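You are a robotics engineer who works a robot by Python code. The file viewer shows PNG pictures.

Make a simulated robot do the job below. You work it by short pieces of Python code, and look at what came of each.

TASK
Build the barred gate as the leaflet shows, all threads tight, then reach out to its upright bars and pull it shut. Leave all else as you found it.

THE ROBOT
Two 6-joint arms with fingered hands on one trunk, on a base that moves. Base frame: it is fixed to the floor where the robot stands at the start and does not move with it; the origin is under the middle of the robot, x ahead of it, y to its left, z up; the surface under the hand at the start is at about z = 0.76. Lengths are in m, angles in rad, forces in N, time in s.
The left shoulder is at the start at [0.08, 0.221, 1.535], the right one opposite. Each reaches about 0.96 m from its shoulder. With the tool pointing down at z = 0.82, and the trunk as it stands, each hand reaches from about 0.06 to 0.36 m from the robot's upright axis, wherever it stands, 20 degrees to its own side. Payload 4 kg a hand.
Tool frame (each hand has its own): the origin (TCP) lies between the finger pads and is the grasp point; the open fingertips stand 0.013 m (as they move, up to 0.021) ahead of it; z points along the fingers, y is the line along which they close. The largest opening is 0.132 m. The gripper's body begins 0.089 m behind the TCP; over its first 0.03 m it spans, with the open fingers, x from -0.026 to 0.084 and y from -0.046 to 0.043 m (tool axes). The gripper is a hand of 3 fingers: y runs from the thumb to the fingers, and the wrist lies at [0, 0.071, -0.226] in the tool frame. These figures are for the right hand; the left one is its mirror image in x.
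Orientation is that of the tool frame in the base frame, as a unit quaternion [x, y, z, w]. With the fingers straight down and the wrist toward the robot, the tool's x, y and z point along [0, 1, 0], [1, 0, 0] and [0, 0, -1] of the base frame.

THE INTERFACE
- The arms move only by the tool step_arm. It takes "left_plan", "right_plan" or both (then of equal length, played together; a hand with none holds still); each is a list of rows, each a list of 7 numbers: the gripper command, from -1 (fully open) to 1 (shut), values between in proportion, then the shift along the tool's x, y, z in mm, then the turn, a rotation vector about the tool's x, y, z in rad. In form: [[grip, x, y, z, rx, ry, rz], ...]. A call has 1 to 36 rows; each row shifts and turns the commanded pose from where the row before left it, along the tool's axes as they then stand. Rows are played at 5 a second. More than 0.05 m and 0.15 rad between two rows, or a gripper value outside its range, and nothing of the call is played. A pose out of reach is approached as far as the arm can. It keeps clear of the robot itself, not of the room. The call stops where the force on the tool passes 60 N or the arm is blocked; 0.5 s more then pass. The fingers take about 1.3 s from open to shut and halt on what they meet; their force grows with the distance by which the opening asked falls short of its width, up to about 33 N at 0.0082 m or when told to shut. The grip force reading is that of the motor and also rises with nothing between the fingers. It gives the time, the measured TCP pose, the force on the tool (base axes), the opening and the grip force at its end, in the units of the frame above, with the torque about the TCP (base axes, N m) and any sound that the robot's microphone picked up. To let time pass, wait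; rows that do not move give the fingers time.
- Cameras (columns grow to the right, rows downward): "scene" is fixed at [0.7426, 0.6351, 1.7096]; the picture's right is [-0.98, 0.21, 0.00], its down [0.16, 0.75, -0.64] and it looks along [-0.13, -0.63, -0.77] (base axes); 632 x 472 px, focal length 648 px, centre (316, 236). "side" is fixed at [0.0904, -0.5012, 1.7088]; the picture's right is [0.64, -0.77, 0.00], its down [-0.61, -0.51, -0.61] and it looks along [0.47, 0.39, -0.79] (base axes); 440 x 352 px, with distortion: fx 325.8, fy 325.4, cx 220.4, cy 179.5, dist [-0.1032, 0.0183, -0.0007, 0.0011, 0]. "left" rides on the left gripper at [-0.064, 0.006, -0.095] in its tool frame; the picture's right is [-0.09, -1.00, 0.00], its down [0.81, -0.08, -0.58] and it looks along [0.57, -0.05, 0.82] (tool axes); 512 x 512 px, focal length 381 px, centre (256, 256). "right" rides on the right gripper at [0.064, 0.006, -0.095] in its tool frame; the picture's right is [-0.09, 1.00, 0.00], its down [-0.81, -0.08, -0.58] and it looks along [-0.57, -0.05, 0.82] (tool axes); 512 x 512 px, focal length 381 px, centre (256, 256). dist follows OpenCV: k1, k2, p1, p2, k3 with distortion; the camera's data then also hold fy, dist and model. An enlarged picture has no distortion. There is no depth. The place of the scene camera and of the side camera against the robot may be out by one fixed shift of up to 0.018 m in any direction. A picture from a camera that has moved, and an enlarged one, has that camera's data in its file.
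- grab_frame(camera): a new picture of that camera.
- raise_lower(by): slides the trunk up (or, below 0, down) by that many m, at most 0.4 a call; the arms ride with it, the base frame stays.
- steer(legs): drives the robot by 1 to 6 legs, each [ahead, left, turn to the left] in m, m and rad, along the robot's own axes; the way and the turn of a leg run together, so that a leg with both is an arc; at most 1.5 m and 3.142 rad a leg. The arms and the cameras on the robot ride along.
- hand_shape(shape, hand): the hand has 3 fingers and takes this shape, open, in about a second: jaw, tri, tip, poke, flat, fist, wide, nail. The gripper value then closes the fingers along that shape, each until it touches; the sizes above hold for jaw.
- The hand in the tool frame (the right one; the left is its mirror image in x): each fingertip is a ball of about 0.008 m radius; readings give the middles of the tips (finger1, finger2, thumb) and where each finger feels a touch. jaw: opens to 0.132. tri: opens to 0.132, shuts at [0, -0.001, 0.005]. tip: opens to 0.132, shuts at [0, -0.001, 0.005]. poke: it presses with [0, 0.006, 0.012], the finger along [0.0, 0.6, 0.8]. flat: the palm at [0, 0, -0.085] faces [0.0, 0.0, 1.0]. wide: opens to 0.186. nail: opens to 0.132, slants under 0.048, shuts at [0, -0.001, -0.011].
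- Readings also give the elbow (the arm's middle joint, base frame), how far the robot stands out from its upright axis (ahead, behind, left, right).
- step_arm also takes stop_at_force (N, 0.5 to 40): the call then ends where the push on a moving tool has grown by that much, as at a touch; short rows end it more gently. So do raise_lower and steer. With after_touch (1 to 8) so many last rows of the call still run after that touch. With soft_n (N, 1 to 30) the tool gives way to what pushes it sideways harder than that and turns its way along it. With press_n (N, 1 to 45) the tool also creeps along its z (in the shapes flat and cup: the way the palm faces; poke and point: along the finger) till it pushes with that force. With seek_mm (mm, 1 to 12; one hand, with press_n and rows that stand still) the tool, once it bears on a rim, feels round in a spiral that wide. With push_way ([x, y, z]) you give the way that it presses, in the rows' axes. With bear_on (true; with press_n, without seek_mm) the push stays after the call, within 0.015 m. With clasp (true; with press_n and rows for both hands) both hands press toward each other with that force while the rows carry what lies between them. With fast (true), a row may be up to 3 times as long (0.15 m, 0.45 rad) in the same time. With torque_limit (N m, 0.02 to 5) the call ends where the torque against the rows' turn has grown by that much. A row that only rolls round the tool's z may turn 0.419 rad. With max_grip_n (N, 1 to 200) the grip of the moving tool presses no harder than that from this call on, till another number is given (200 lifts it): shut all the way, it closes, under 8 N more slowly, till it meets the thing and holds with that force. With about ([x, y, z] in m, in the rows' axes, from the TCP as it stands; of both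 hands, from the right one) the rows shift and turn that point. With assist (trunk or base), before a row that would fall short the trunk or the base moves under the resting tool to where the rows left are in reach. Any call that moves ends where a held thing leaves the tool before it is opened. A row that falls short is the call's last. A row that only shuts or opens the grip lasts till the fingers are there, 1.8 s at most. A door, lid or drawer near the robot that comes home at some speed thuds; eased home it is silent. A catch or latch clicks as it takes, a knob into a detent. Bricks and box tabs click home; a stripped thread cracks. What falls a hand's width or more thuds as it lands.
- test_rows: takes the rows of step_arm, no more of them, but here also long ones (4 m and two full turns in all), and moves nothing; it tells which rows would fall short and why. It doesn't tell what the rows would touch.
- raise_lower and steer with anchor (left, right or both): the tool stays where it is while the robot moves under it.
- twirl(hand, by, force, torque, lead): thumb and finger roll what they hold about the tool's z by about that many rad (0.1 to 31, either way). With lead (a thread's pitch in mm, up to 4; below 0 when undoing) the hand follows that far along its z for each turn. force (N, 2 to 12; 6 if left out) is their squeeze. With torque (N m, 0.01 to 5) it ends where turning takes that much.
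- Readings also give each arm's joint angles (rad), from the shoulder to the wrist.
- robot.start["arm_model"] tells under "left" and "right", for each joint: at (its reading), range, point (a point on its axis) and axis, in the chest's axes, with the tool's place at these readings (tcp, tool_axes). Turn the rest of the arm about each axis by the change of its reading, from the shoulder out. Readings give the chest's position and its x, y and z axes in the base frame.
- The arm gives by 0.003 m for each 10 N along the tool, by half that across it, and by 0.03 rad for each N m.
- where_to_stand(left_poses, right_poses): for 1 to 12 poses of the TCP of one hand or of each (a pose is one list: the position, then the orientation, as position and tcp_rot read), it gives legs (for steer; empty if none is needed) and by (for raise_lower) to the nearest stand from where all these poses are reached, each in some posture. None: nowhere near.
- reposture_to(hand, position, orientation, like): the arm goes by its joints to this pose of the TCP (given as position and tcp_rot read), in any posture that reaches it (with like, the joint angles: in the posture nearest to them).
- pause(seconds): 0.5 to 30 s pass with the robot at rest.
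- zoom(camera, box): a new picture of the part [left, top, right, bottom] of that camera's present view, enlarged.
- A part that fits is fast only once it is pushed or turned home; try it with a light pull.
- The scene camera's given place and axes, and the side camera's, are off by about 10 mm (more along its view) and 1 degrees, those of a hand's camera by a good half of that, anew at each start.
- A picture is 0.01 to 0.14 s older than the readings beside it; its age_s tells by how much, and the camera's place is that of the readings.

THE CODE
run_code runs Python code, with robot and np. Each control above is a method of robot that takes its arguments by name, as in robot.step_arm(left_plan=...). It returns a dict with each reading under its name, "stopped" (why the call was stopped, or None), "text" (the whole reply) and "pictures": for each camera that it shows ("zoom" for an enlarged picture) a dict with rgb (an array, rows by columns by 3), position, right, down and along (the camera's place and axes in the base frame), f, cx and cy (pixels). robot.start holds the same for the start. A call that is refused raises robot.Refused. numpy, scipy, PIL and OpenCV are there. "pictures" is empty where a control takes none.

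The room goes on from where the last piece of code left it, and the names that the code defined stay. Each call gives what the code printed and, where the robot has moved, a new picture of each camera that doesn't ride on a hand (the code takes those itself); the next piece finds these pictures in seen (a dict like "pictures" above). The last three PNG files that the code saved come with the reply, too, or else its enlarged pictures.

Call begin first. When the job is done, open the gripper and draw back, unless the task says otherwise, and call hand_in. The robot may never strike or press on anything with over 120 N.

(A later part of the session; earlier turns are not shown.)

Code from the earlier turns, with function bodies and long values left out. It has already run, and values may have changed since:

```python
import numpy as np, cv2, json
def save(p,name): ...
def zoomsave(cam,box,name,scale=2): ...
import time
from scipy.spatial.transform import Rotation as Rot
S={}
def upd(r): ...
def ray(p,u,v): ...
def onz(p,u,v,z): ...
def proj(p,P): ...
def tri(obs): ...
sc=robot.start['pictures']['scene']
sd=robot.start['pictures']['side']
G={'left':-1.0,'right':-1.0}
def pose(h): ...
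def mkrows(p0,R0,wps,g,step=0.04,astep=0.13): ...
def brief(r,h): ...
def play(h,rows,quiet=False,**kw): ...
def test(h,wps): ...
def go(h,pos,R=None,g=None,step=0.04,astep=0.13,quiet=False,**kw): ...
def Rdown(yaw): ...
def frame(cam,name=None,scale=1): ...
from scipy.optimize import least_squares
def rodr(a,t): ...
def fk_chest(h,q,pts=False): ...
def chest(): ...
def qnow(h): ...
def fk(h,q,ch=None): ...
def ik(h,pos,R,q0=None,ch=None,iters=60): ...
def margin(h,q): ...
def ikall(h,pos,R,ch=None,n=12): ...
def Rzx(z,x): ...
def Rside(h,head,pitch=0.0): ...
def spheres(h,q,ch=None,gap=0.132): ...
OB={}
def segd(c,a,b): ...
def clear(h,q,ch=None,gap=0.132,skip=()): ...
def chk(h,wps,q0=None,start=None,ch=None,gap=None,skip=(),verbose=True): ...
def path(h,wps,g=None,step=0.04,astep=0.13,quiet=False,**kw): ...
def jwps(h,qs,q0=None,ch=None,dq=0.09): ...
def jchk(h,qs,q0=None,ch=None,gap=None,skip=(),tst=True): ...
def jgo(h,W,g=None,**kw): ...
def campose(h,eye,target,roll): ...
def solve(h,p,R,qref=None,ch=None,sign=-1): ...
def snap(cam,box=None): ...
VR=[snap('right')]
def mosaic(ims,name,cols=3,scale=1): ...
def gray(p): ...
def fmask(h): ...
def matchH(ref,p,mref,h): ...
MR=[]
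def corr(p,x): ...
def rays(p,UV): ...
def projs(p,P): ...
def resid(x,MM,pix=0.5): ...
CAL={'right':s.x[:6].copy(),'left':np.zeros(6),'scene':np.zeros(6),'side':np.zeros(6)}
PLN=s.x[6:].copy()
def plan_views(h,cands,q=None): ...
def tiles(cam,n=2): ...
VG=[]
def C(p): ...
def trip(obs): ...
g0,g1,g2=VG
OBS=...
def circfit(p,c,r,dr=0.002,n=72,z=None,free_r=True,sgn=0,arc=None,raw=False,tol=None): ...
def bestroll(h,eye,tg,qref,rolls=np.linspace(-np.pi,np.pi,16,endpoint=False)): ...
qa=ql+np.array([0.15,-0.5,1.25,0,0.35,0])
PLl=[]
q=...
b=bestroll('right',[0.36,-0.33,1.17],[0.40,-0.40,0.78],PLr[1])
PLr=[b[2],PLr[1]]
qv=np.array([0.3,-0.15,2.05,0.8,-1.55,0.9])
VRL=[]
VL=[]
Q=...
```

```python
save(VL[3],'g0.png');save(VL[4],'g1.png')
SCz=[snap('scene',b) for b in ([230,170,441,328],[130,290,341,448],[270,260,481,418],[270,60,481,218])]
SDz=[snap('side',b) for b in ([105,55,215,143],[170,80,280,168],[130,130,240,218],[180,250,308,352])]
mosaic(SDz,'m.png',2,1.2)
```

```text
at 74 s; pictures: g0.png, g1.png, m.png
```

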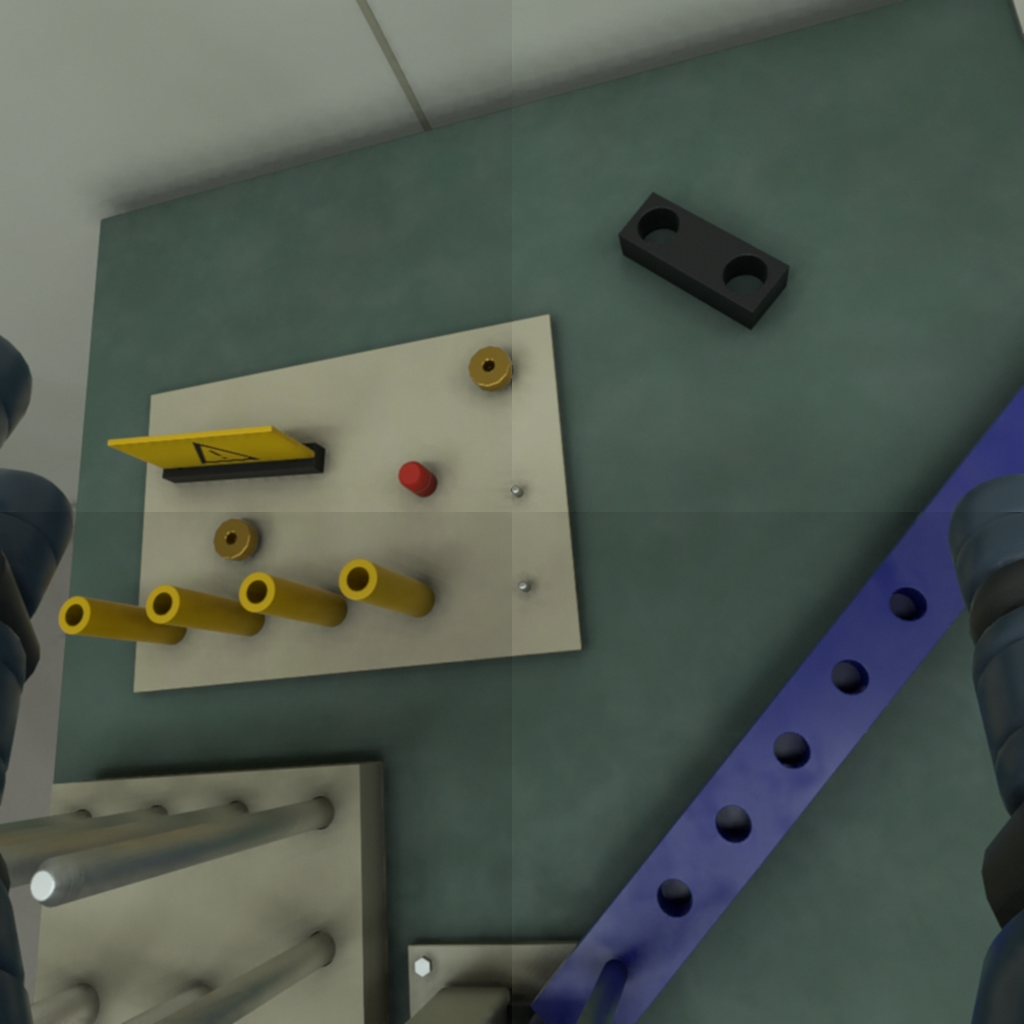

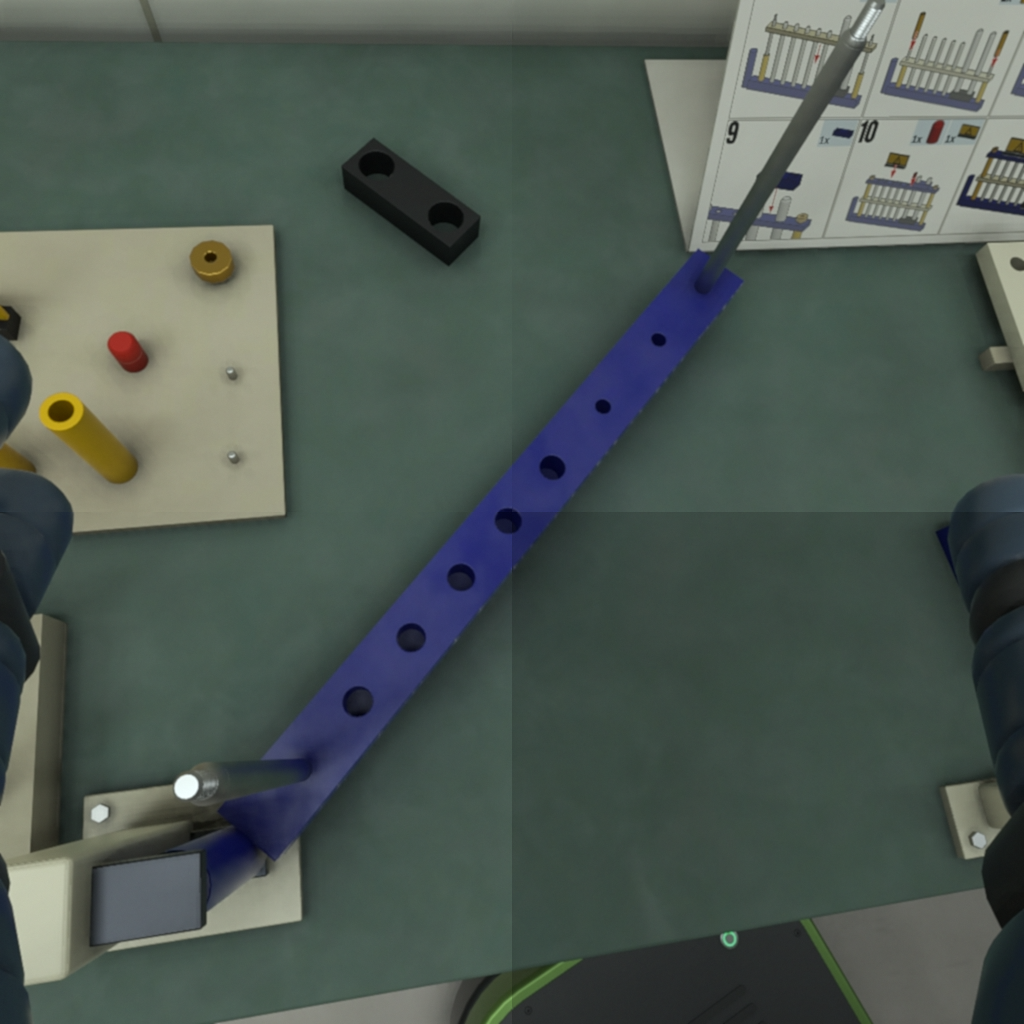

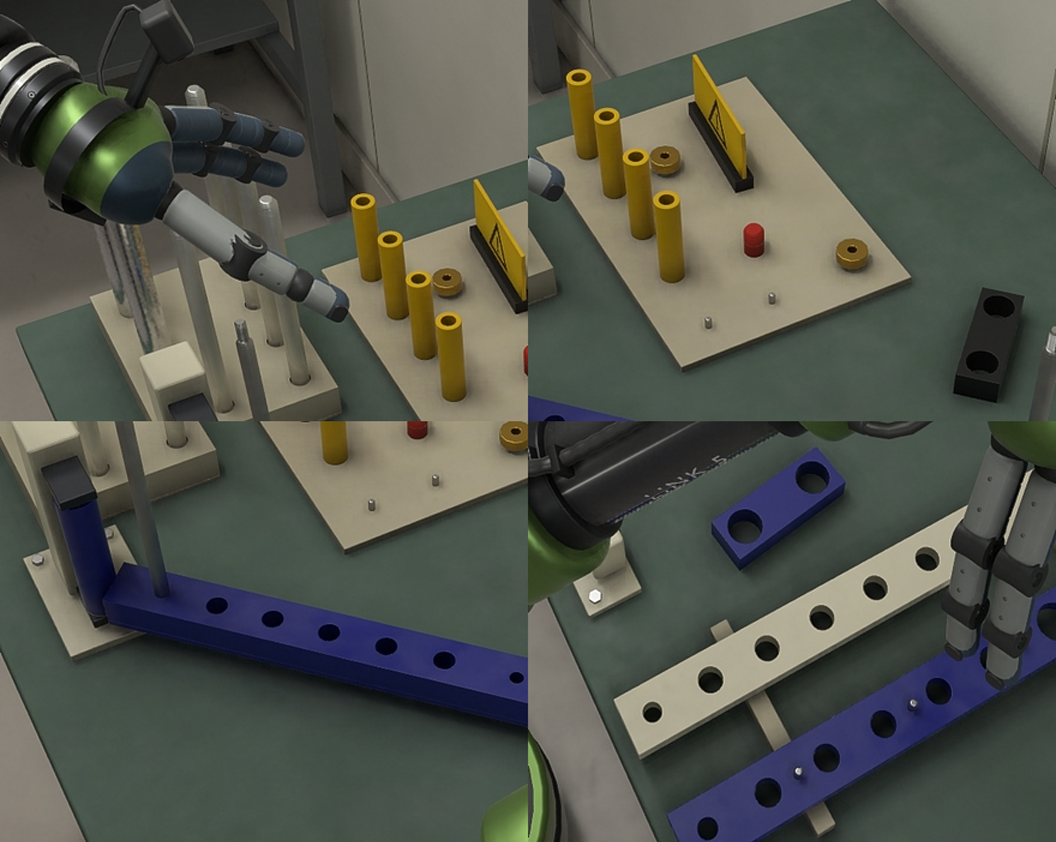

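```python
l0,l1,l2,l3,l4=VL;r0,r1=VRL
def add(p,d):
    for k,(u,v) in d.items(): OBS.setdefault(k,[]).append((p,u,v))
OBS={k:[o for o in v if o[0]['cam']=='right' and any(o[0] is g for g in VG)] for k,v in OBS.items() if k not in('redtop','rack1','rack5')}
add(l0,dict(t2=(902,754),t1=(862,757),h5=(824,759),sl4=(575,290),sl3=(622,356),TA=(524,235),TB=(646,408),b4=(556,208),b3=(620,297),b2=(679,383),b1=(735,463),b5=(677,540),trayc1=(679,620),trayc2=(777,480)))
add(l1,dict(h1=(733.5,762),h2=(785.5,750.5),h3=(835,740),h4=(883,729),h5=(928,719),sl4=(549,286),sl3=(615,345),sl2=(680,403),sl1=(741,458),nut2=(610,321),nut1=(826,395),TA=(306,438),TB=(481,579),b4=(428,292),b3=(519,371),b2=(606,447),b1=(689,519),b5=(611,634),rodB=(912,872),trayc1=(745,591),trayc2=(867,399)))
add(l2,dict(sl4=(287,469),sl3=(387,486),sl2=(489,503),sl1=(591,520),nut2=(411,441),nut1=(694,366),b3=(147,662),b2=(288,688),b1=(432,713),b5=(392,919),h1=(790,858),h2=(850,809),h3=(908,761),h4=(964,715),blk2=(867,299),blk1=(931,366),trayc1=(720,634),trayc2=(749,339)))
add(l3,dict(sl4=(75,615),sl3=(163,604),sl2=(257,592),sl1=(358,579),nut2=(231,539),nut1=(489,366),b1=(43,886),h1=(675,898),h2=(733,823),h3=(792,749),h4=(850,677),h5=(908,604),blk2=(658,223),blk1=(745,272),trayc1=(581,649),trayc2=(550,315)))
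add(l4,dict(sl1=(62,411),nut1=(210,257),h1=(358,701),h2=(411,637),h3=(461,577),h4=(508,521),h5=(552,467),t1=(603,406.5),t2=(658.5,339.5),rodB=(187,787),blk2=(377,164),blk1=(446,215),trayc1=(286,515),trayc2=(273,226)))
add(g2,dict(rodB=(420,14)));add(g0,dict(rodA=(918,11)))
add(r0,dict(c0=(852,437.5),c1=(759,464),c2=(668,489),c3=(581,514),c4=(497,537),c5=(416,560),c6=(320,587),c7=(212,617),u0=(802.5,283.5),u1=(712,312),u2=(625,339),u3=(540,366),u4=(459,391),u5=(380,416),u6=(288,445),u7=(183,478),bb1=(657,670),bb2=(537,719)))
add(r1,dict(c0=(746,601),c1=(675.5,590),c2=(603,580),c3=(529,569),c4=(451,558),c5=(372,546),c6=(272,532),u0=(780,472),u1=(708,459.5),u2=(633,447),u3=(556,433),u4=(476,419),u5=(394,405),u6=(289,387),u7=(160,365),u8=(46,345),bb1=(525.5,702.5),bb2=(418.5,704.5)))
sc0=dict(sc);sc0['cam']='scene';sd0=dict(sd);sd0['cam']='side'
add(sc0,dict(h1=(377.5,325),h2=(360.5,306),h3=(344.5,287.5),h4=(329,270),h5=(314.5,253),t1=(297.5,233.5),t2=(278,211.5),nut1=(181.5,347),sl1=(255,373),sl2=(244,411.5),b1=(329.5,378.5),b2=(321,420),b5=(386.5,387.5),TB=(410.5,430),rodB=(407.5,262.5),rodA=(254,107),bb1=(407,152.5),bb2=(374.5,152),c0=(468,131),c8=(283,110.5),u0=(469,107.5),u8=(290.5,88.5),c6=(336.5,116),blk1=(196,264.5),blk2=(163,281)))
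add(SDz[1],dict(sl4=(42.5,64.5),sl3=(66,97),sl2=(91,131.5),sl1=(115.5,166.5),nut1=(270,207),nut2=(114,129.5),blk2=(392,255),blk1=(378.5,302),trayc1=(129,307),trayc2=(319.5,231.5)))
add(SDz[2],dict(h1=(181,153),h2=(227,164),h3=(274.5,175.5),h4=(322,187),h5=(370,198.5),t1=(431,213)))
add(SDz[3],dict(c0=(103.5,241.5),c1=(152,215),c2=(198.5,189),u0=(149.5,338),u1=(200,308.5),bb1=(180,86),bb2=(236,45)))
def BA(OBS,MM,CAL0,nplane,levels=(),sig=None):
    cams=['right','left','scene','side'];names=[k for k in OBS if len(OBS[k])>=2]
    views=[];
    def vid(p):
        if p['cam'] in('scene','side'):return -1
        for i,v in enumerate(views):
            if np.allclose(v,p['position']):return i
        views.append(np.array(p['position']));return len(views)-1
    groups={}
    for j,k in enumerate(names):
        for p,u,v in OBS[k]:
            groups.setdefault(id(p),[p,vid(p),[],[]]);groups[id(p)][2].append(j);groups[id(p)][3].append((u,v))
    M2=[(a,vid(a),b,vid(b),A[::6],B[::6]) for a,b,A,B in MM]
    P0=np.array([tri([(corr(p,CAL0[p['cam']]),u,v) for p,u,v in OBS[k]])[0] for k in names])
    nv=len(views)
    x0=np.r_[np.concatenate([CAL0[c] for c in cams]),np.zeros(6*nv),nplane,P0.ravel()]
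    def un(x):return {c:x[6*i:6*i+6] for i,c in enumerate(cams)},x[24:24+6*nv].reshape(-1,6),x[24+6*nv:27+6*nv],x[27+6*nv:].reshape(-1,3)
    def f(x,split=False):
        cal,vw,n,P=un(x);out=[]
        cam=lambda p,i:corr(p,cal[p['cam']]+(vw[i] if i>=0 else 0))
        for p,i,js,uv in groups.values(): out.append(((projs(cam(p,i),P[js])-np.array(uv))/p.get('sig',0.7)).ravel())
        if split:return out
        for a,ia,b,ib,A,B in M2:
            a=cam(a,ia);b=cam(b,ib);d=rays(a,A+.5);t=(1-n@a['position'])/(d@n)
            out.append(((projs(b,a['position']+d*t[:,None])-(B+.5))/0.3).ravel())
        for c in cams: out.append(cal[c]/(np.r_[[0.006]*3,[0.01]*3] if c in('left','right') else np.r_[[0.02]*3,[0.02]*3]))
        out.append((vw/np.r_[[0.0004]*3,[0.0012]*3]).ravel())
        for L in levels:
            z=np.array([P[names.index(k),2] for k in L if k in names]);out.append((z-z.mean())/0.0003)
        return np.concatenate(out)
    s=least_squares(f,x0,loss='soft_l1',f_scale=2,x_scale=0.001,max_nfev=25)
    cal,vw,n,P=un(s.x)
    cov=np.linalg.pinv(s.jac.T@s.jac);sdv=np.sqrt(np.diag(cov))
    for i,c in enumerate(cams):print(c,cal[c][:3]*1000,np.degrees(cal[c][3:]),'+-',np.round(sdv[6*i:6*i+3]*1000,2))
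    print('view noise',vw[:,:3].std()*1000,np.degrees(vw[:,3:].std()))
    for (p,i,js,uv),o in zip(groups.values(),f(s.x,True)):
        o=o.reshape(-1,2);w=np.linalg.norm(o,axis=1);print(p['cam'],len(js),'rms %.2f'%o.std(),'worst',names[js[w.argmax()]],round(w.max(),1),end=' | ')
    print()
    return cal,dict(zip(names,P)),n,views,vw
LV=[['h1','h2','h3','h4','h5','t1','t2'],['sl1','sl2','sl3','sl4'],['c%d'%i for i in range(9)],['u%d'%i for i in range(9)],['trayc1','trayc2'],['nut1','nut2'],['b1','b2','b3','b4','b5'],['TA','TB']]
t0=time.time();cal,P,n,views,vw=BA(OBS,MR,CAL,PLN,LV);print(time.time()-t0)
for k in P:print(k,P[k])
```

```text
right [-5.8011 -2.1097 -9.012 ] [ 0.3643  0.6601 -0.1562] +- [0.5  0.5  1.11]
left [ 5.0871 -0.994   2.8659] [-0.3836 -0.4562  0.2706] +- [0.83 0.99 1.19]
scene [-8.4533  2.6271 -1.916 ] [-0.1668 -1.0993  0.1052] +- [2.34 2.37 2.64]
side [-0.1689 -5.7545  0.0053] [ 0.3211 -0.2381 -0.1645] +- [2.74 2.94 2.22]
view noise 0.5108830853136095 0.06530394046547497
right 18 rms 0.74 worst trayc1 3.1 | right 15 rms 0.77 worst trayc1 3.0 | right 15 rms 0.71 worst trayc1 1.8 | left 21 rms 0.88 worst nut1 4.4 | left 18 rms 0.49 worst trayc2 1.5 | left 16 rms 0.71 worst nut2 1.5 | left 14 rms 0.60 worst trayc1 2.0 | scene 24 rms 2.08 worst rodA 13.9 | side 6 rms 0.52 worst h2 1.4 | left 14 rms 0.75 worst b4 2.1 | side 10 rms 0.72 worst trayc1 1.8 | right 17 rms 1.03 worst c0 5.6 | right 18 rms 0.60 worst c0 2.7 | side 7 rms 0.99 worst c0 2.6 | 
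67.87340998649597
h1 [0.5598 0.1089 0.8157]
h2 [0.5775 0.0677 0.8157]
h3 [0.595  0.0263 0.8157]
h4 [ 0.6124 -0.0149  0.8156]
h5 [ 0.63   -0.0561  0.8157]
t1 [ 0.6515 -0.1068  0.8158]
t2 [ 0.677  -0.1665  0.8156]
sl1 [0.7641 0.1776 0.859 ]
sl2 [0.7865 0.2328 0.8591]
sl3 [0.8092 0.2886 0.8591]
sl4 [0.8318 0.3441 0.8592]
nut1 [0.8745 0.0688 0.7889]
nut2 [0.8618 0.2744 0.7889]
trayc1 [0.6908 0.1001 0.7728]
trayc2 [0.893  0.0182 0.7729]
blk1 [ 0.8384 -0.0927  0.7908]
blk2 [ 0.8982 -0.0671  0.7909]
TA [0.6396 0.4539 1.0502]
TB [0.6096 0.3801 1.0501]
b4 [0.7355 0.4259 0.9885]
b3 [0.715  0.3749 0.9887]
b2 [0.6941 0.324  0.9887]
b1 [0.6736 0.2732 0.9886]
b5 [0.609  0.2994 0.9888]
rodB [0.542  0.1502 1.0275]
rodA [ 0.6827 -0.2167  1.0334]
c0 [ 0.2446 -0.3277  0.7902]
c1 [ 0.2879 -0.3451  0.7897]
c2 [ 0.33   -0.3621  0.7897]
c3 [ 0.3722 -0.3789  0.7897]
c4 [ 0.4143 -0.3961  0.7897]
c5 [ 0.4561 -0.413   0.7897]
c6 [ 0.5073 -0.4336  0.7898]
u0 [ 0.2157 -0.4028  0.7901]
u1 [ 0.2577 -0.4198  0.7901]
u2 [ 0.2997 -0.4367  0.7901]
u3 [ 0.342  -0.4538  0.7901]
u4 [ 0.3839 -0.4709  0.7901]
u5 [ 0.426  -0.4877  0.7901]
u6 [ 0.4773 -0.5083  0.79  ]
u7 [ 0.5379 -0.5326  0.7901]
bb1 [ 0.3898 -0.2944  0.7876]
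bb2 [ 0.4532 -0.31    0.7882]
u8 [ 0.5892 -0.5532  0.7901]
at 74 s; pictures: none, as the robot has not moved
```

```python
CAL={k:v.copy() for k,v in cal.items()};PT=dict(P);PLN=n.copy()
def tipsdraw(h,p):
    pc=C(p);im=p['rgb'].copy();pos,R=pose(h)
    for t in S[h+'_fingertips']:
        X=pos+R.apply(t);d=X-pc['position'];d/=np.linalg.norm(d);a=np.cross(d,[0,0,1.]);a/=np.linalg.norm(a);b=np.cross(d,a)
        uv=projs(pc,np.array([X+0.008*(a*np.cos(k)+b*np.sin(k)) for k in np.linspace(0,6.283,40)]))
        cv2.polylines(im,[np.int32((uv-.5)*16)],True,(255,0,0),1,cv2.LINE_AA,4)
    return im
a=tipsdraw('right',r1);b=tipsdraw('left',l4)
mosaic([a[300:700,:300],a[300:700,724:],b[300:700,:300],b[300:700,724:]],'m.png',4)
RAD={**{k:0.0081 for k in ['h1','h2','h3','h4','h5']},'t1':0.0051,'t2':0.0051,**{'sl%d'%i:0.0065 for i in range(1,5)},'blk1':0.0125,'blk2':0.0125,'bb1':0.0125,'bb2':0.0125}
for c in 'cu':
    for i in range(9): RAD[c+str(i)]=0.0068 if i in(0,8) else 0.0085 if i<6 else 0.013
PT['c7']=PT['c6']+(PT['c6']-PT['c0'])/np.linalg.norm(PT['c6']-PT['c0'])*0.065;PT['c8']=PT['c6']+(PT['c6']-PT['c0'])/np.linalg.norm(PT['c6']-PT['c0'])*0.12
ALLV=VG+VRL+VL+SCz+SDz+VR
OB2={k:[o for o in v if o[0] is not sc0] for k,v in OBS.items() if k not in RAD and k!='rodA'};RF={}
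for k,r in RAD.items():
    OB2[k]=[];RF[k]=[]
    for p in ALLV:
        pc=C(p);uv=proj(pc,PT[k]);Hh,Ww=p['rgb'].shape[:2]
        if not(15<uv[0]<Ww-15 and 15<uv[1]<Hh-15) or (PT[k]-pc['position'])@pc['along']<0:continue
        c,rr,q=circfit(p,PT[k],r,dr=0.0025,n=48,sgn=1)
        if q>0.7 and np.linalg.norm(c-PT[k])<0.002 and abs(rr-r)<0.0012:
            OB2[k].append((p,*proj(pc,c)));RF[k].append(rr*2000)
    print(k,len(OB2[k]),np.round(np.median(RF[k]),2) if RF[k] else None,end=' | ')
```

```text
h1 9 16.11 | h2 10 16.08 | h3 10 16.06 | h4 10 16.03 | h5 8 15.89 | t1 6 10.07 | t2 5 9.89 | sl1 10 12.5 | sl2 9 12.27 | sl3 7 12.31 | sl4 6 12.07 | blk1 5 25.31 | blk2 6 24.93 | bb1 2 25.85 | bb2 2 25.71 | c0 1 12.76 | c1 1 17.14 | c2 2 17.24 | c3 1 17.17 | c4 2 17.31 | c5 7 17.12 | c6 8 26.23 | c7 8 26.25 | c8 5 12.67 | u0 0 None | u1 1 17.37 | u2 2 17.18 | u3 3 17.32 | u4 4 17.44 | u5 5 17.38 | u6 8 26.5 | u7 9 26.3 | u8 7 12.61 |
at 74 s; pictures: m.png
```

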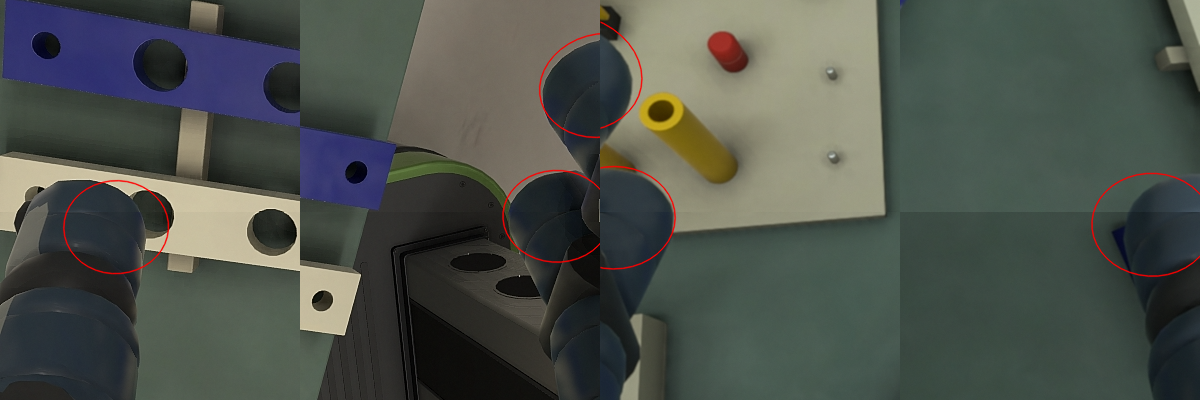

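```python
for k in RAD:
    have=[id(o[0]) for o in OB2[k]]
    OB2[k]+= [o for o in OBS.get(k,[]) if id(o[0]) not in have and o[0] is not sc0 and (o[0] is r0 or o[0] is r1 or o[0] is SDz[3])]
for k in('trayc1','trayc2'):OB2.pop(k,None)
for p in ALLV:p['sig']=0.5
t0=time.time();cal,P,n,views,vw=BA(OB2,MR,CAL,PLN,LV);print(time.time()-t0)
for k in P:print(k,P[k],end=' | ')
ks=['h1','h2','h3','h4','h5','t1','t2'];print([round(float(np.linalg.norm(P[a]-P[b])*1000),1) for a,b in zip(ks,ks[1:])])
for c in 'cu':
    ks=[c+str(i) for i in range(9)];print([round(float(np.linalg.norm(P[a]-P[b])*1000),1) for a,b in zip(ks,ks[1:])])
```

```text
code28:47: RuntimeWarning: Mean of empty slice.
  z=np.array([P[names.index(k),2] for k in L if k in names]);out.append((z-z.mean())/0.0003)
numpy/_core/_methods.py:144: RuntimeWarning: invalid value encountered in scalar divide
  ret = ret.dtype.type(ret / rcount)
right [-5.2926 -2.3469 -4.1328] [0.2948 0.5755 0.0191] +- [0.39 0.4  0.7 ]
left [ 2.6214 -2.7694  7.3482] [-0.3363 -0.4006  0.3309] +- [0.67 0.77 0.84]
scene [-12.0013  11.6796   1.3953] [ 0.0918 -1.0618  0.1638] +- [1.88 2.   1.77]
side [ 6.7782 -5.1366  7.2548] [ 0.3285 -0.4791 -0.0002] +- [2.01 1.91 1.33]
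view noise 0.36327150145741627 0.047706894873520596
right 14 rms 0.51 worst nut2 2.5 | right 13 rms 0.37 worst nut2 0.9 | right 13 rms 0.42 worst nut2 1.1 | left 20 rms 0.92 worst nut1 5.3 | left 16 rms 0.33 worst b1 1.0 | left 10 rms 0.77 worst nut2 2.3 | left 10 rms 0.30 worst nut1 0.8 | side 8 rms 0.51 worst nut1 1.7 | left 12 rms 0.87 worst b4 2.5 | scene 4 rms 0.12 worst h1 0.2 | side 5 rms 0.19 worst h5 0.4 | scene 6 rms 0.13 worst h2 0.2 | scene 10 rms 0.26 worst u2 0.5 | scene 2 rms 0.13 worst sl2 0.2 | side 4 rms 0.13 worst sl3 0.4 | side 13 rms 0.45 worst u0 1.6 | right 18 rms 0.40 worst bb2 1.0 | right 18 rms 0.50 worst bb1 1.0 | right 7 rms 0.49 worst u5 1.5 | right 8 rms 0.14 worst c5 0.4 | right 6 rms 0.30 worst c5 0.9 | right 7 rms 0.22 worst c5 0.8 | right 8 rms 0.24 worst c5 0.6 | right 6 rms 0.09 worst u8 0.2 | right 5 rms 0.18 worst u6 0.4 | 
76.2269058227539
nut1 [0.8789 0.0692 0.7834] | nut2 [0.8664 0.2754 0.7834] | TA [0.6433 0.4556 1.0456] | TB [0.6133 0.3817 1.0454] | b4 [0.7397 0.4274 0.9835] | b3 [0.7189 0.3764 0.984 ] | b2 [0.6979 0.3255 0.9839] | b1 [0.6774 0.2746 0.9838] | b5 [0.6127 0.3009 0.984 ] | rodB [0.5455 0.1513 1.0228] | h1 [0.5633 0.1099 0.8104] | h2 [0.5808 0.0684 0.8104] | h3 [0.5983 0.0271 0.8104] | h4 [ 0.6158 -0.0144  0.8104] | h5 [ 0.6332 -0.0558  0.8104] | t1 [ 0.6547 -0.1066  0.8105] | t2 [ 0.68   -0.1664  0.8104] | sl1 [0.7683 0.1784 0.8539] | sl2 [0.7908 0.2339 0.854 ] | sl3 [0.8135 0.2896 0.8541] | sl4 [0.8361 0.3452 0.8542] | blk1 [ 0.8424 -0.0925  0.7845] | blk2 [ 0.9023 -0.0671  0.7845] | bb1 [ 0.3929 -0.2951  0.7835] | bb2 [ 0.4561 -0.3107  0.7837] | c0 [ 0.2498 -0.3285  0.7873] | c1 [ 0.2914 -0.3455  0.7872] | c2 [ 0.3331 -0.3624  0.7872] | c3 [ 0.3749 -0.3794  0.7873] | c4 [ 0.4167 -0.3965  0.7872] | c5 [ 0.4583 -0.4136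  0.7873] | c6 [ 0.5092 -0.4342  0.7873] | c7 [ 0.5696 -0.4588  0.7873] | c8 [ 0.6208 -0.4796  0.7873] | u0 [ 0.2195 -0.4026  0.7876] | u1 [ 0.261  -0.4197  0.7875] | u2 [ 0.3028 -0.4366  0.7876] | u3 [ 0.3445 -0.4536  0.7874] | u4 [ 0.3863 -0.4707  0.7874] | u5 [ 0.428  -0.4876  0.7874] | u6 [ 0.479  -0.5084  0.7874] | u7 [ 0.5393 -0.5329  0.7875] | u8 [ 0.5903 -0.5536  0.7875] | [45.0, 44.9, 45.0, 45.0, 55.1, 65.0]
[44.9, 45.0, 45.1, 45.2, 44.9, 55.0, 65.2, 55.2]
[44.9, 45.0, 45.1, 45.1, 45.1, 55.1, 65.0, 55.1]
at 74 s; pictures: none, as the robot has not moved
```

```python
CAL={k:v.copy() for k,v in cal.items()};PT=dict(P);PLN=n.copy()
M_={'post1':[(l1,627,738),(l0,646,673)],'post2':[(l1,678,780),(l0,685,722),(g2,334,168)],'post3':[(l1,641,842),(l0,650,777),(g2,246,166)],'post4':[(l1,587,797),(l0,610,726)],
'brk1':[(l1,710,821),(l4,199,852),(g2,331,259)],'brk2':[(l1,685,863),(l4,201,928),(g2,267,259)],
'rack1':[(l1,560,547),(l0,540,533),(g1,165,221),(g2,460.5,282.5)],'rack5':[(l1,501,627),(l0,482,593),(g1,72,276),(g2,359,281.5)],
'rackc':[(l2,512,682),(l3,360,763),(g2,501,303)],'TAbase':[(l0,310,437),(l1,296,517),(l2,172,843)],'TBbase':[(l0,391,533),(l1,396,595),(l2,304,868)],
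'rodA':[(g0,918,11),(l4,875,3)],'rodAsh':[(g0,891,80),(l4,852,43)],'rodBsh':[(g2,415,75),(l1,872,856)],
'red':[(l2,609,438),(l3,412,474),(l4,121,344),(l1,749,410)],'sign1':[(l2,335,316),(l1,626,189),(l3,109,443),(g2,709,149)],'sign2':[(l2,511,355),(l1,732,305),(l3,272,429),(g2,753,231)],
'railend1':[(g0,772,437),(l4,698,251)],'railend2':[(g0,781,499),(l4,743,281)],'catch1':[(r0,877,677),(r1,673,781)],'catch2':[(r0,958,756),(r1,701,839)]}
for k,o in M_.items():
    PT[k],e=trip(o);print(k,PT[k],e)
for k,r in(('b1',.005),('b2',.005),('b5',.005),('TA',.009),('TB',.009)):
    for p in (l1,l2):
        c,rr,q=circfit(p,PT[k],r,dr=0.002,sgn=-1);print(k,c,round(rr*2000,1),round(q,2))
```

```text
post1 [0.5665 0.2532 0.9281] [0.4, 0.4]
post2 [0.5517 0.2204 0.9312] [0.4, 0.2, 0.3]
post3 [0.5161 0.2342 0.9301] [0.9, 0.9, 0.4]
post4 [0.5315 0.266  0.925 ] [1.2, 1.2]
brk1 [0.5322 0.1847 0.9121] [0.8, 0.3, 1.0]
brk2 [0.507  0.1946 0.9116] [0.8, 0.3, 1.1]
rack1 [0.6776 0.2738 0.7956] [2.0, 0.6, 2.1, 0.7]
rack5 [0.6126 0.3006 0.7947] [0.2, 0.9, 0.7, 0.3]
rackc [0.6918 0.2422 0.7954] [0.9, 0.9, 1.5]
TAbase [0.6452 0.455  0.7988] [0.6, 0.7, 0.2]
TBbase [0.6149 0.3799 0.8021] [0.7, 1.8, 1.4]
rodA [ 0.7027 -0.2167  1.0219] [0.3, 0.3]
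rodAsh [ 0.7024 -0.217   1.003 ] [0.7, 0.7]
rodBsh [0.5462 0.1542 1.0028] [0.7, 0.7]
red [0.8357 0.1436 0.7918] [1.3, 0.8, 1.1, 1.0]
sign1 [0.9421 0.3044 0.835 ] [0.3, 0.6, 0.9, 0.7]
sign2 [0.8887 0.2001 0.8345] [1.8, 0.4, 1.4, 1.0]
railend1 [ 0.7297 -0.2319  0.8097] [0.6, 0.6]
railend2 [ 0.6941 -0.2468  0.8104] [0.4, 0.4]
catch1 [ 0.3184 -0.2418  0.8192] [1.6, 1.6]
catch2 [ 0.3109 -0.1993  0.8213] [1.3, 1.3]
b1 [0.6777 0.2736 0.9838] 10.0 1.0
b1 [0.6779 0.2745 0.9838] 9.6 0.93
b2 [0.6986 0.3245 0.9839] 10.2 1.0
b2 [0.6987 0.3256 0.9839] 9.9 0.96
b5 [0.6128 0.2999 0.984 ] 10.1 1.0
b5 [0.6131 0.301  0.984 ] 9.4 0.9
TA [0.6435 0.4548 1.0456] 19.5 0.99
TA [0.6459 0.4561 1.0456] 19.5 0.43
TB [0.6134 0.3809 1.0454] 19.5 0.99
TB [0.6145 0.3813 1.0454] 17.5 0.58
at 74 s; pictures: none, as the robot has not moved
```

```python
UP=np.array([0,0,1.])
def vcap(xy,z0,z1,r): return (np.array([xy[0],xy[1],z0]),np.array([xy[0],xy[1],z1-r*0.5]),r)
GS=dict(rodB=0,h1=.045,h2=.09,h3=.135,h4=.18,h5=.225,t1=.28,t2=.345,rodA=.4)
def fitgate(obs):
    s=np.array([GS[k] for k in obs]);X=np.array([obs[k][:2] for k in obs])
    d=np.polyfit(s,X,1)[0];d/=np.linalg.norm(d);o=(X-s[:,None]*d).mean(0)
    return o,d,(X-s[:,None]*d-o)*1000
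GO,GD,e=fitgate({k:PT[k] for k in ['h1','h2','h3','h4','h5','t1','t2']});print(GO,GD,np.degrees(np.arctan2(GD[1],GD[0])),e.ravel())
ZR=0.8102
def gp(k,z=ZR):
    s=GS[k] if isinstance(k,str) else k
    return np.r_[GO+GD*s,z]
OB.pop('rack',None)
OB['rodA']=vcap(gp('rodA'),.76,1.023,.007);OB['rodB']=vcap(gp('rodB'),.76,1.023,.007)
OB['rail']=(gp(-0.03,.795),gp(0.415,.795),0.022)
OB['post']=vcap((0.5415,0.2435),.76,.94,.028);OB['barrel']=vcap((0.525,0.2),.76,.92,.02)
for k in('b1','b2','b3','b4','b5'):OB[k]=vcap(PT[k],.76,.984,.008)
for k in('TA','TB'):OB[k]=vcap(PT[k],.76,1.046,.013)
for i in range(1,5):OB['sl%d'%i]=vcap(PT['sl%d'%i],.76,.854,.011)
OB['sign']=(PT['sign1']-[0,0,.005],PT['sign2']-[0,0,.005],0.008);OB['signb']=(PT['sign1']-[0,0,.04],PT['sign2']-[0,0,.04],0.012)
OB['catch']=vcap((0.315,-0.22),.76,.825,.028)
r=upd(robot.hand_shape(shape='tip',hand='left'));print(S['left_fingertips'],S['left_finger_gap'])
def grip(h,g,n=1,**kw):
    return play(h,[[g,0,0,0,0,0,0]]*n,**kw)
def gval(gap): return float(np.clip(1-2*gap/0.132,-1,1))
grip('left',gval(0.045));print(S['left_fingertips'])
p=snap('left');save(p,'l.png')
zoomsave('scene',[330,70,530,220],'z1.png',1.3);
```

```text
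[0.5457 0.1514] [ 0.3891 -0.9212] -67.10120034992471 [ 0.0299 -0.0728  0.01   -0.0335  0.0067  0.0307 -0.0074  0.0348 -0.0403
  0.0319 -0.0067 -0.0132  0.0079  0.022 ]
[[-0.0119, 0.0736, 0.0056], [0.0124, 0.0744, 0.0048], [0.0003, -0.0745, 0.0044]] 0.1319
left t 77.2 p [0.5453 0.0689 1.146 ] F [-0.5, -0.3, -0.1] M [-0.01, 0.03, -0.02] gap 0.0433 gf 0.1 | stopped: None
[[-0.0112, 0.0304, 0.0047], [0.0113, 0.0301, 0.0054], [0.0003, -0.031, 0.0037]]
at 77 s; pictures: scene, side, l.png, z1.png
```

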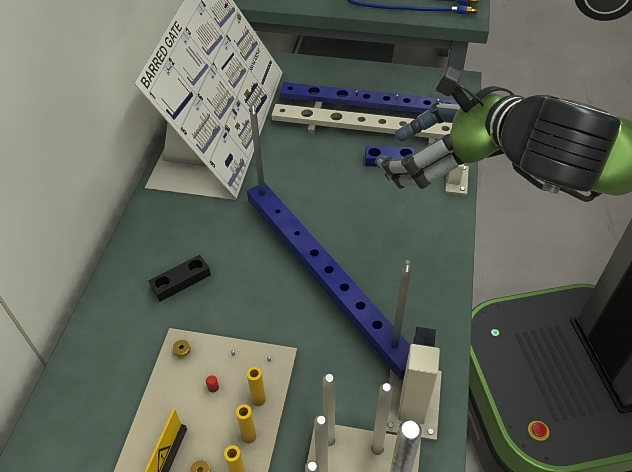

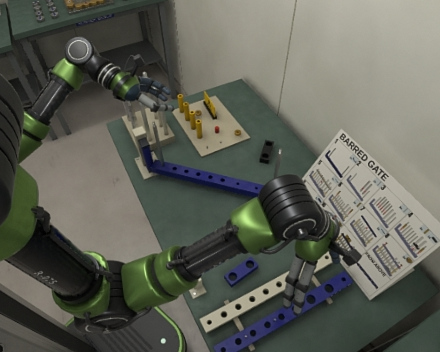

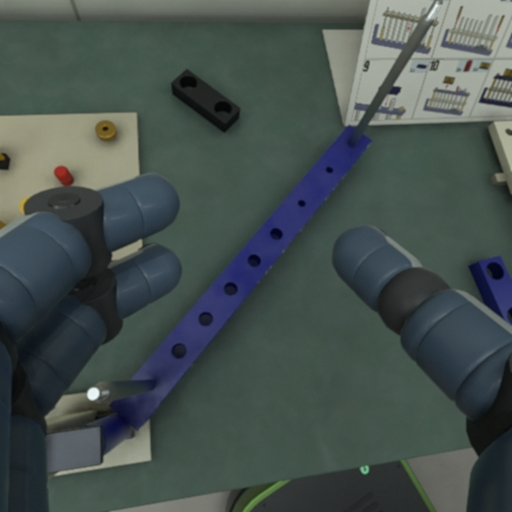

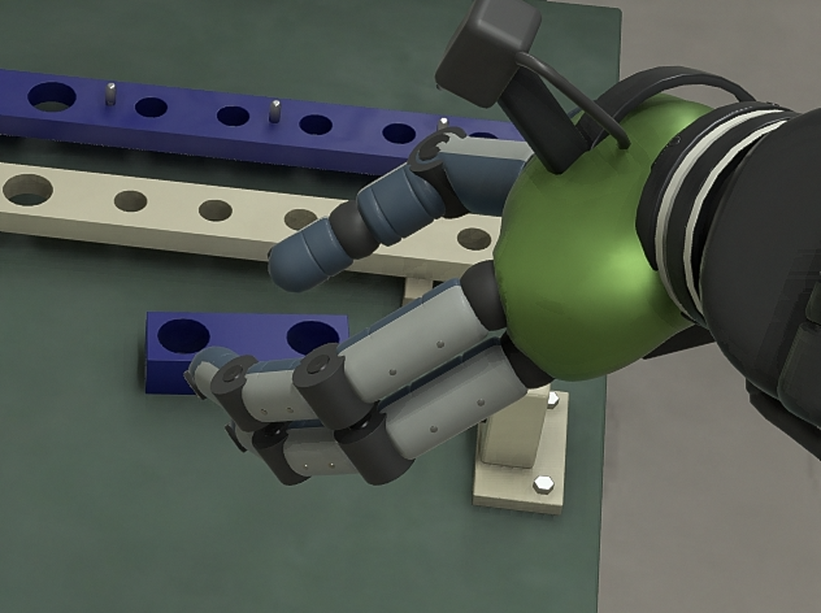

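```python
ims=[]
for sh in('jaw','tri','nail','tip'):
    upd(robot.hand_shape(shape=sh,hand='left'));G['left']=-1
    grip('left',gval(0.022));print(sh,S['left_fingertips'])
    ims.append(snap('left'));ims.append(cv2.resize(snap('scene',[350,70,520,230])['rgb'],(512,482)))
mosaic(ims[0::2]+ims[1::2],'m.png',4,0.7)
```

```text
left t 80.5 p [0.5453 0.0689 1.146 ] F [-0.2, -0.4, -0.8] M [-0.01, 0.01, 0.0] gap 0.0219 gf 0.1 | stopped: None
jaw [[-0.0124, 0.0189, 0.0052], [0.0123, 0.0193, 0.0055], [-0.0004, -0.0189, 0.0029]]
left t 83.7 p [0.5453 0.0689 1.146 ] F [-0.6, 0.8, -0.4] M [0.0, -0.01, -0.04] gap 0.0202 gf 0.1 | stopped: None
tri [[-0.0115, 0.0184, 0.0052], [0.0119, 0.0185, 0.0051], [0.0003, -0.0196, 0.0044]]
left t 86.8 p [0.5453 0.0689 1.146 ] F [-1.0, -0.5, 0.0] M [0.02, 0.04, -0.01] gap 0.0223 gf 0.1 | stopped: None
nail [[-0.0114, 0.0177, -0.0103], [0.0127, 0.0198, -0.0106], [0.0001, -0.0178, -0.0127]]
left t 90.1 p [0.5453 0.0689 1.146 ] F [0.8, -1.0, 0.1] M [0.0, 0.01, -0.02] gap 0.0224 gf 0.0 | stopped: None
tip [[-0.0123, 0.018, 0.0047], [0.0121, 0.0182, 0.0047], [-0.0002, -0.0188, 0.0031]]
at 90 s; pictures: scene, side, m.png
```

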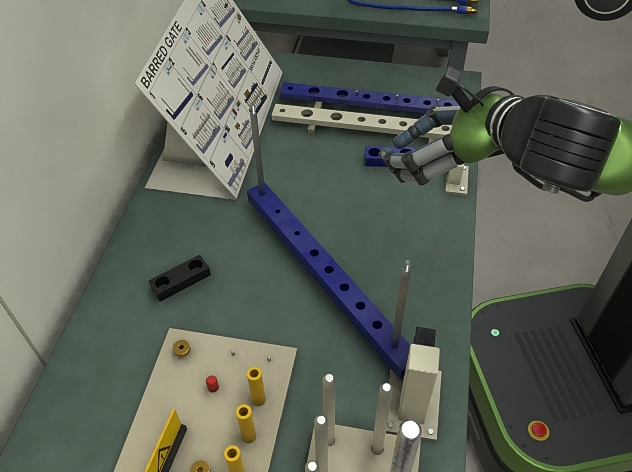

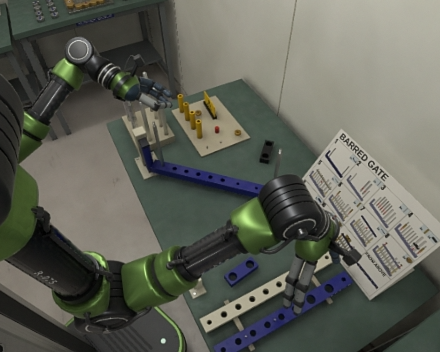

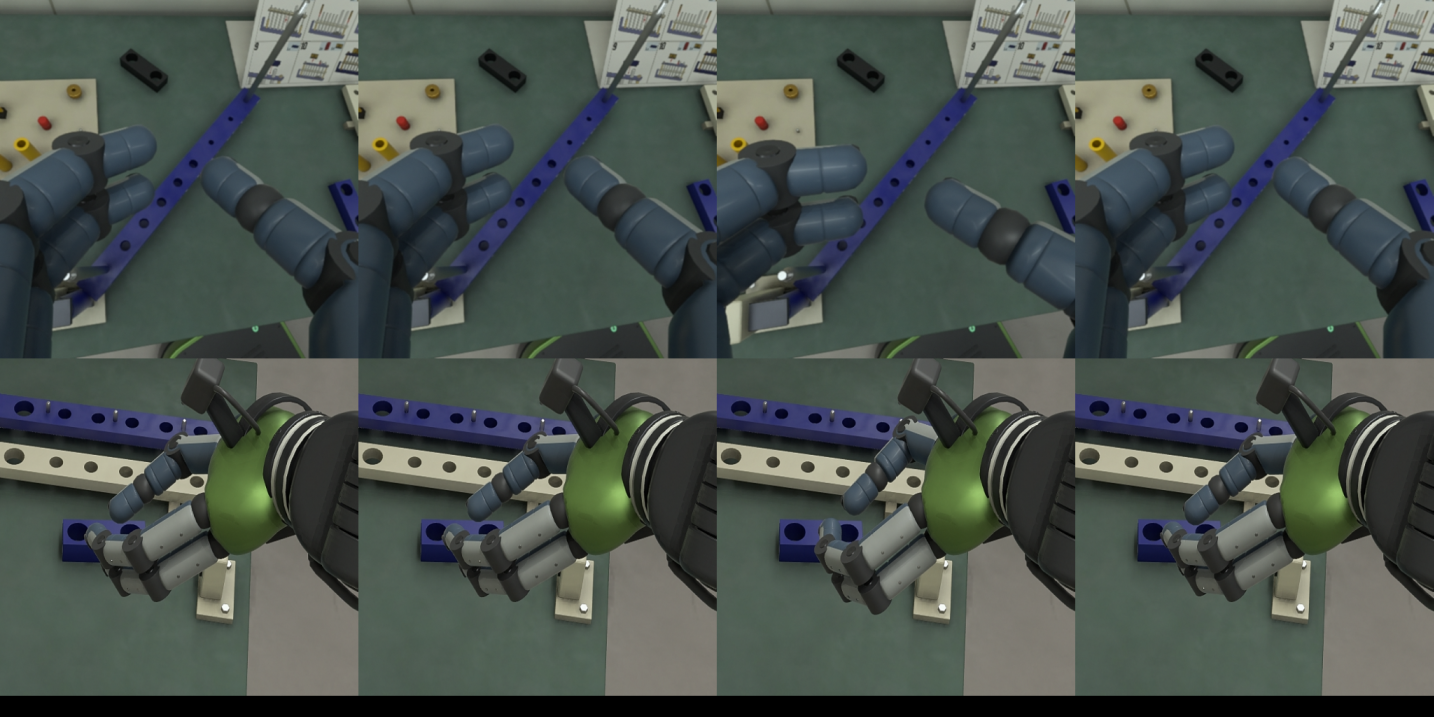

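```python
def spheres(h,q,ch=None,gap=0.132):
    p,R,P=fk(h,q,ch);s=1 if h=='right' else -1;L=[]
    def seg(a,b,r,n,nm):
        for t in np.linspace(0,1,n):L.append((a+(b-a)*t,r,nm))
    seg(P[1],P[2],0.075,6,'upper');seg(P[2],P[3],0.07,3,'elbow');seg(P[3],P[4],0.058,5,'fore');seg(P[4],P[5],0.055,3,'wrist')
    T=lambda v:p+R@np.array(v)
    seg(P[5],T([0,0,-0.125]),0.046,3,'hand')
    L.append((T([s*0.068,0.006,-0.105]),0.022,'cam'))
    y=gap/2+0.008;ym=0.046+0.17*gap;yd=y+0.02*(1-gap/0.132)
    for x,sg,nm in((-0.013,1,'f'),(0.013,1,'f'),(0,-1,'th')):
        seg(T([x,sg*0.028,-0.09]),T([x,sg*ym,-0.045]),0.013,4,nm);seg(T([x,sg*ym,-0.045]),T([x,sg*yd,-0.015]),0.012,3,nm);seg(T([x,sg*yd,-0.015]),T([x,sg*y,0.005]),0.0085,3,nm)
    return L
D=np.radians
print(qnow('left'))
for yaw in (-110,-125,-140):
    for pos in ([*PT['TB'][:2],1.025],[*PT['TB'][:2],1.09],[0.50,0.40,1.08],[0.44,0.2,1.08],[0.48,0.0,1.08],[*gp('t2')[:2],1.08],[*gp('t2')[:2],1.035]):
        q=solve('left',pos,Rdown(D(yaw)));print(yaw,np.round(pos,3),None if q is None else np.round(q,2))
```

```text
[ 0.031 -0.026  2.059  1.115 -1.635  0.965]
-110 [0.613 0.382 1.025] [ 0.19  0.39  1.42 -0.59 -1.44 -2.14]
-110 [0.613 0.382 1.09 ] [ 0.19  0.43  1.56 -0.59 -1.58 -2.24]
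-110 [0.5  0.4  1.08] [ 0.28  0.16  1.92 -0.55 -1.62 -2.36]
-110 [0.44 0.2  1.08] [-0.25 -0.    2.12 -0.75 -1.92 -2.01]
-110 [0.48 0.   1.08] None
-110 [ 0.68  -0.166  1.08 ] None
-110 [ 0.68  -0.166  1.035] None
-125 [0.613 0.382 1.025] [ 0.21  0.35  1.48 -0.47 -1.32 -2.39]
-125 [0.613 0.382 1.09 ] [ 0.21  0.4   1.61 -0.46 -1.47 -2.47]
-125 [0.5  0.4  1.08] [ 0.31  0.13  1.96 -0.4  -1.51 -2.59]
-125 [0.44 0.2  1.08] [-0.24 -0.05  2.17 -0.66 -1.77 -2.2 ]
-125 [0.48 0.   1.08] [-0.65  0.26  1.78 -0.76 -1.96 -1.86]
-125 [ 0.68  -0.166  1.08 ] None
-125 [ 0.68  -0.166  1.035] None
-140 [0.613 0.382 1.025] [ 0.24  0.32  1.53 -0.31 -1.22 -2.67]
-140 [0.613 0.382 1.09 ] [ 0.24  0.37  1.65 -0.29 -1.39 -2.72]
-140 [0.5  0.4  1.08] [ 0.35  0.1   1.99 -0.22 -1.43 -2.84]
-140 [0.44 0.2  1.08] [-0.21 -0.09  2.22 -0.53 -1.64 -2.41]
-140 [0.48 0.   1.08] [-0.65  0.22  1.85 -0.7  -1.81 -2.06]
-140 [ 0.68  -0.166  1.08 ] None
-140 [ 0.68  -0.166  1.035] None
at 90 s; pictures: none, as the robot has not moved
```

```python
TH=D(-22.2);U=np.array([np.cos(TH),np.sin(TH)]);V=np.array([-np.sin(TH),np.cos(TH)])
def uv(p): return np.array([p[:2]@U,p[:2]@V])
def W_(u,v,z=None):
    xy=U*u+V*v
    return xy if z is None else np.r_[xy,z]
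def chest_at(u,v,hd=TH,z=1.535):
    xy=W_(u,v)+0.005*np.array([np.cos(hd),np.sin(hd)])
    return np.r_[xy,z],Rot.from_rotvec([0,0,hd]).as_matrix()
def base(): return np.array(S['robot x, y, heading'])
def drive_clear(u,v,hd=TH,z=None):
    b=base();c0=chest()[0];z=c0[2] if z is None else z;u0,v0=uv(b);res=[]
    for t in np.linspace(0,1,12):
        ch=chest_at(u0+(u-u0)*t,v0+(v-v0)*t,b[2]+(hd-b[2])*t,c0[2]+(z-c0[2])*t)
        res+= [clear(h,qnow(h),ch,S[h+'_finger_gap'])+(h,) for h in('left','right')]
    return min(res)
def drive(u,v,hd=TH,**kw):
    b=base();legs=[]
    if abs(hd-b[2])>0.02: legs.append([0,0,float(hd-b[2])]);h=hd
    else:h=b[2]
    d=W_(u,v)-b[:2];legs.append([float(d@[np.cos(h),np.sin(h)]),float(d@[-np.sin(h),np.cos(h)]),0])
    r=upd(robot.steer(legs=legs,**kw));print('base',base(),uv(base()),'stopped',r['stopped']);return r
print(drive_clear(0,0.15))
r=drive(0,0.15);print(r['text'])
upd(robot.pause(seconds=0.5))
p=tiles('left',2);save(p,'l.png')
for k in ['h1','h2','h3','h4','h5','t1','t2']:
    c,rr,q=circfit(p,gp(k),0.008 if k[0]=='h' else 0.005,dr=0.003,sgn=1);print(k,(c-gp(k))*1000,round(rr*2000,1),round(q,2))
```

```text
(0.113, 'f-rodB', 'left')
base [ 0.0589  0.1375 -0.382 ] [0.0026 0.1496] stopped None
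t: 93.2
left_position: [0.5905, 0.0033, 1.1451]
left_tcp_rot: [0.394, 0.801, -0.226, 0.389]
left_force: [0.2, 0.0, -0.3]
left_moment: [0.0, 0.0, -0.02]
left_finger_gap: 0.0232
left_grasp_force: 0.0
left_shape: tip
left_fingertips: [[-0.012, 0.0188, 0.0052], [0.0113, 0.0192, 0.0053], [-0.0002, -0.0194, 0.0042]]
left_joint angles: [0.031, -0.026, 0.0, 2.059, 1.115, -1.635, 0.965]
left_elbow: [0.2427, 0.3044, 1.1606]
right_position: [0.2403, -0.4617, 1.0911]
right_tcp_rot: [-0.512, 0.836, -0.037, -0.191]
right_force: [-0.2, 0.8, -0.2]
right_moment: [0.02, 0.01, -0.01]
right_finger_gap: 0.1318
right_grasp_force: 0.1
right_shape: jaw
right_fingertips: [[0.0129, 0.0744, 0.0055], [-0.012, 0.0741, 0.0055], [0.0001, -0.0748, 0.0041]]
right_joint angles: [0.593, -0.037, 0.0, 2.171, 0.005, -1.48, 2.512]
right_elbow: [0.0644, -0.1161, 1.1572]
trunk travel left (down, up): [-0.787, 0.053]
robot x, y, heading: [0.0589, 0.1375, -0.382]
stands out: [0.578, 0.29, 0.297, 0.533]
chest position: [0.0619, 0.1398, 1.535]
chest axes: [[0.9286, -0.3711, -0.0016], [0.3711, 0.9286, -0.0014], [0.002, 0.0007, 1.0]]
h1 [-2.1131  0.2     0.    ] 16.4 1.0
h2 [-2.009   0.2786  0.    ] 16.4 0.97
h3 [-1.9565  0.3518  0.    ] 16.0 1.0
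h4 [-1.9922  0.3258  0.    ] 15.7 1.0
h5 [-2.2226  0.1717  0.    ] 15.6 0.97
t1 [-2.0124 -0.0244  0.    ] 9.6 1.0
t2 [-2.0178 -0.3704  0.    ] 9.4 1.0
at 94 s; pictures: scene, side, l.png
```

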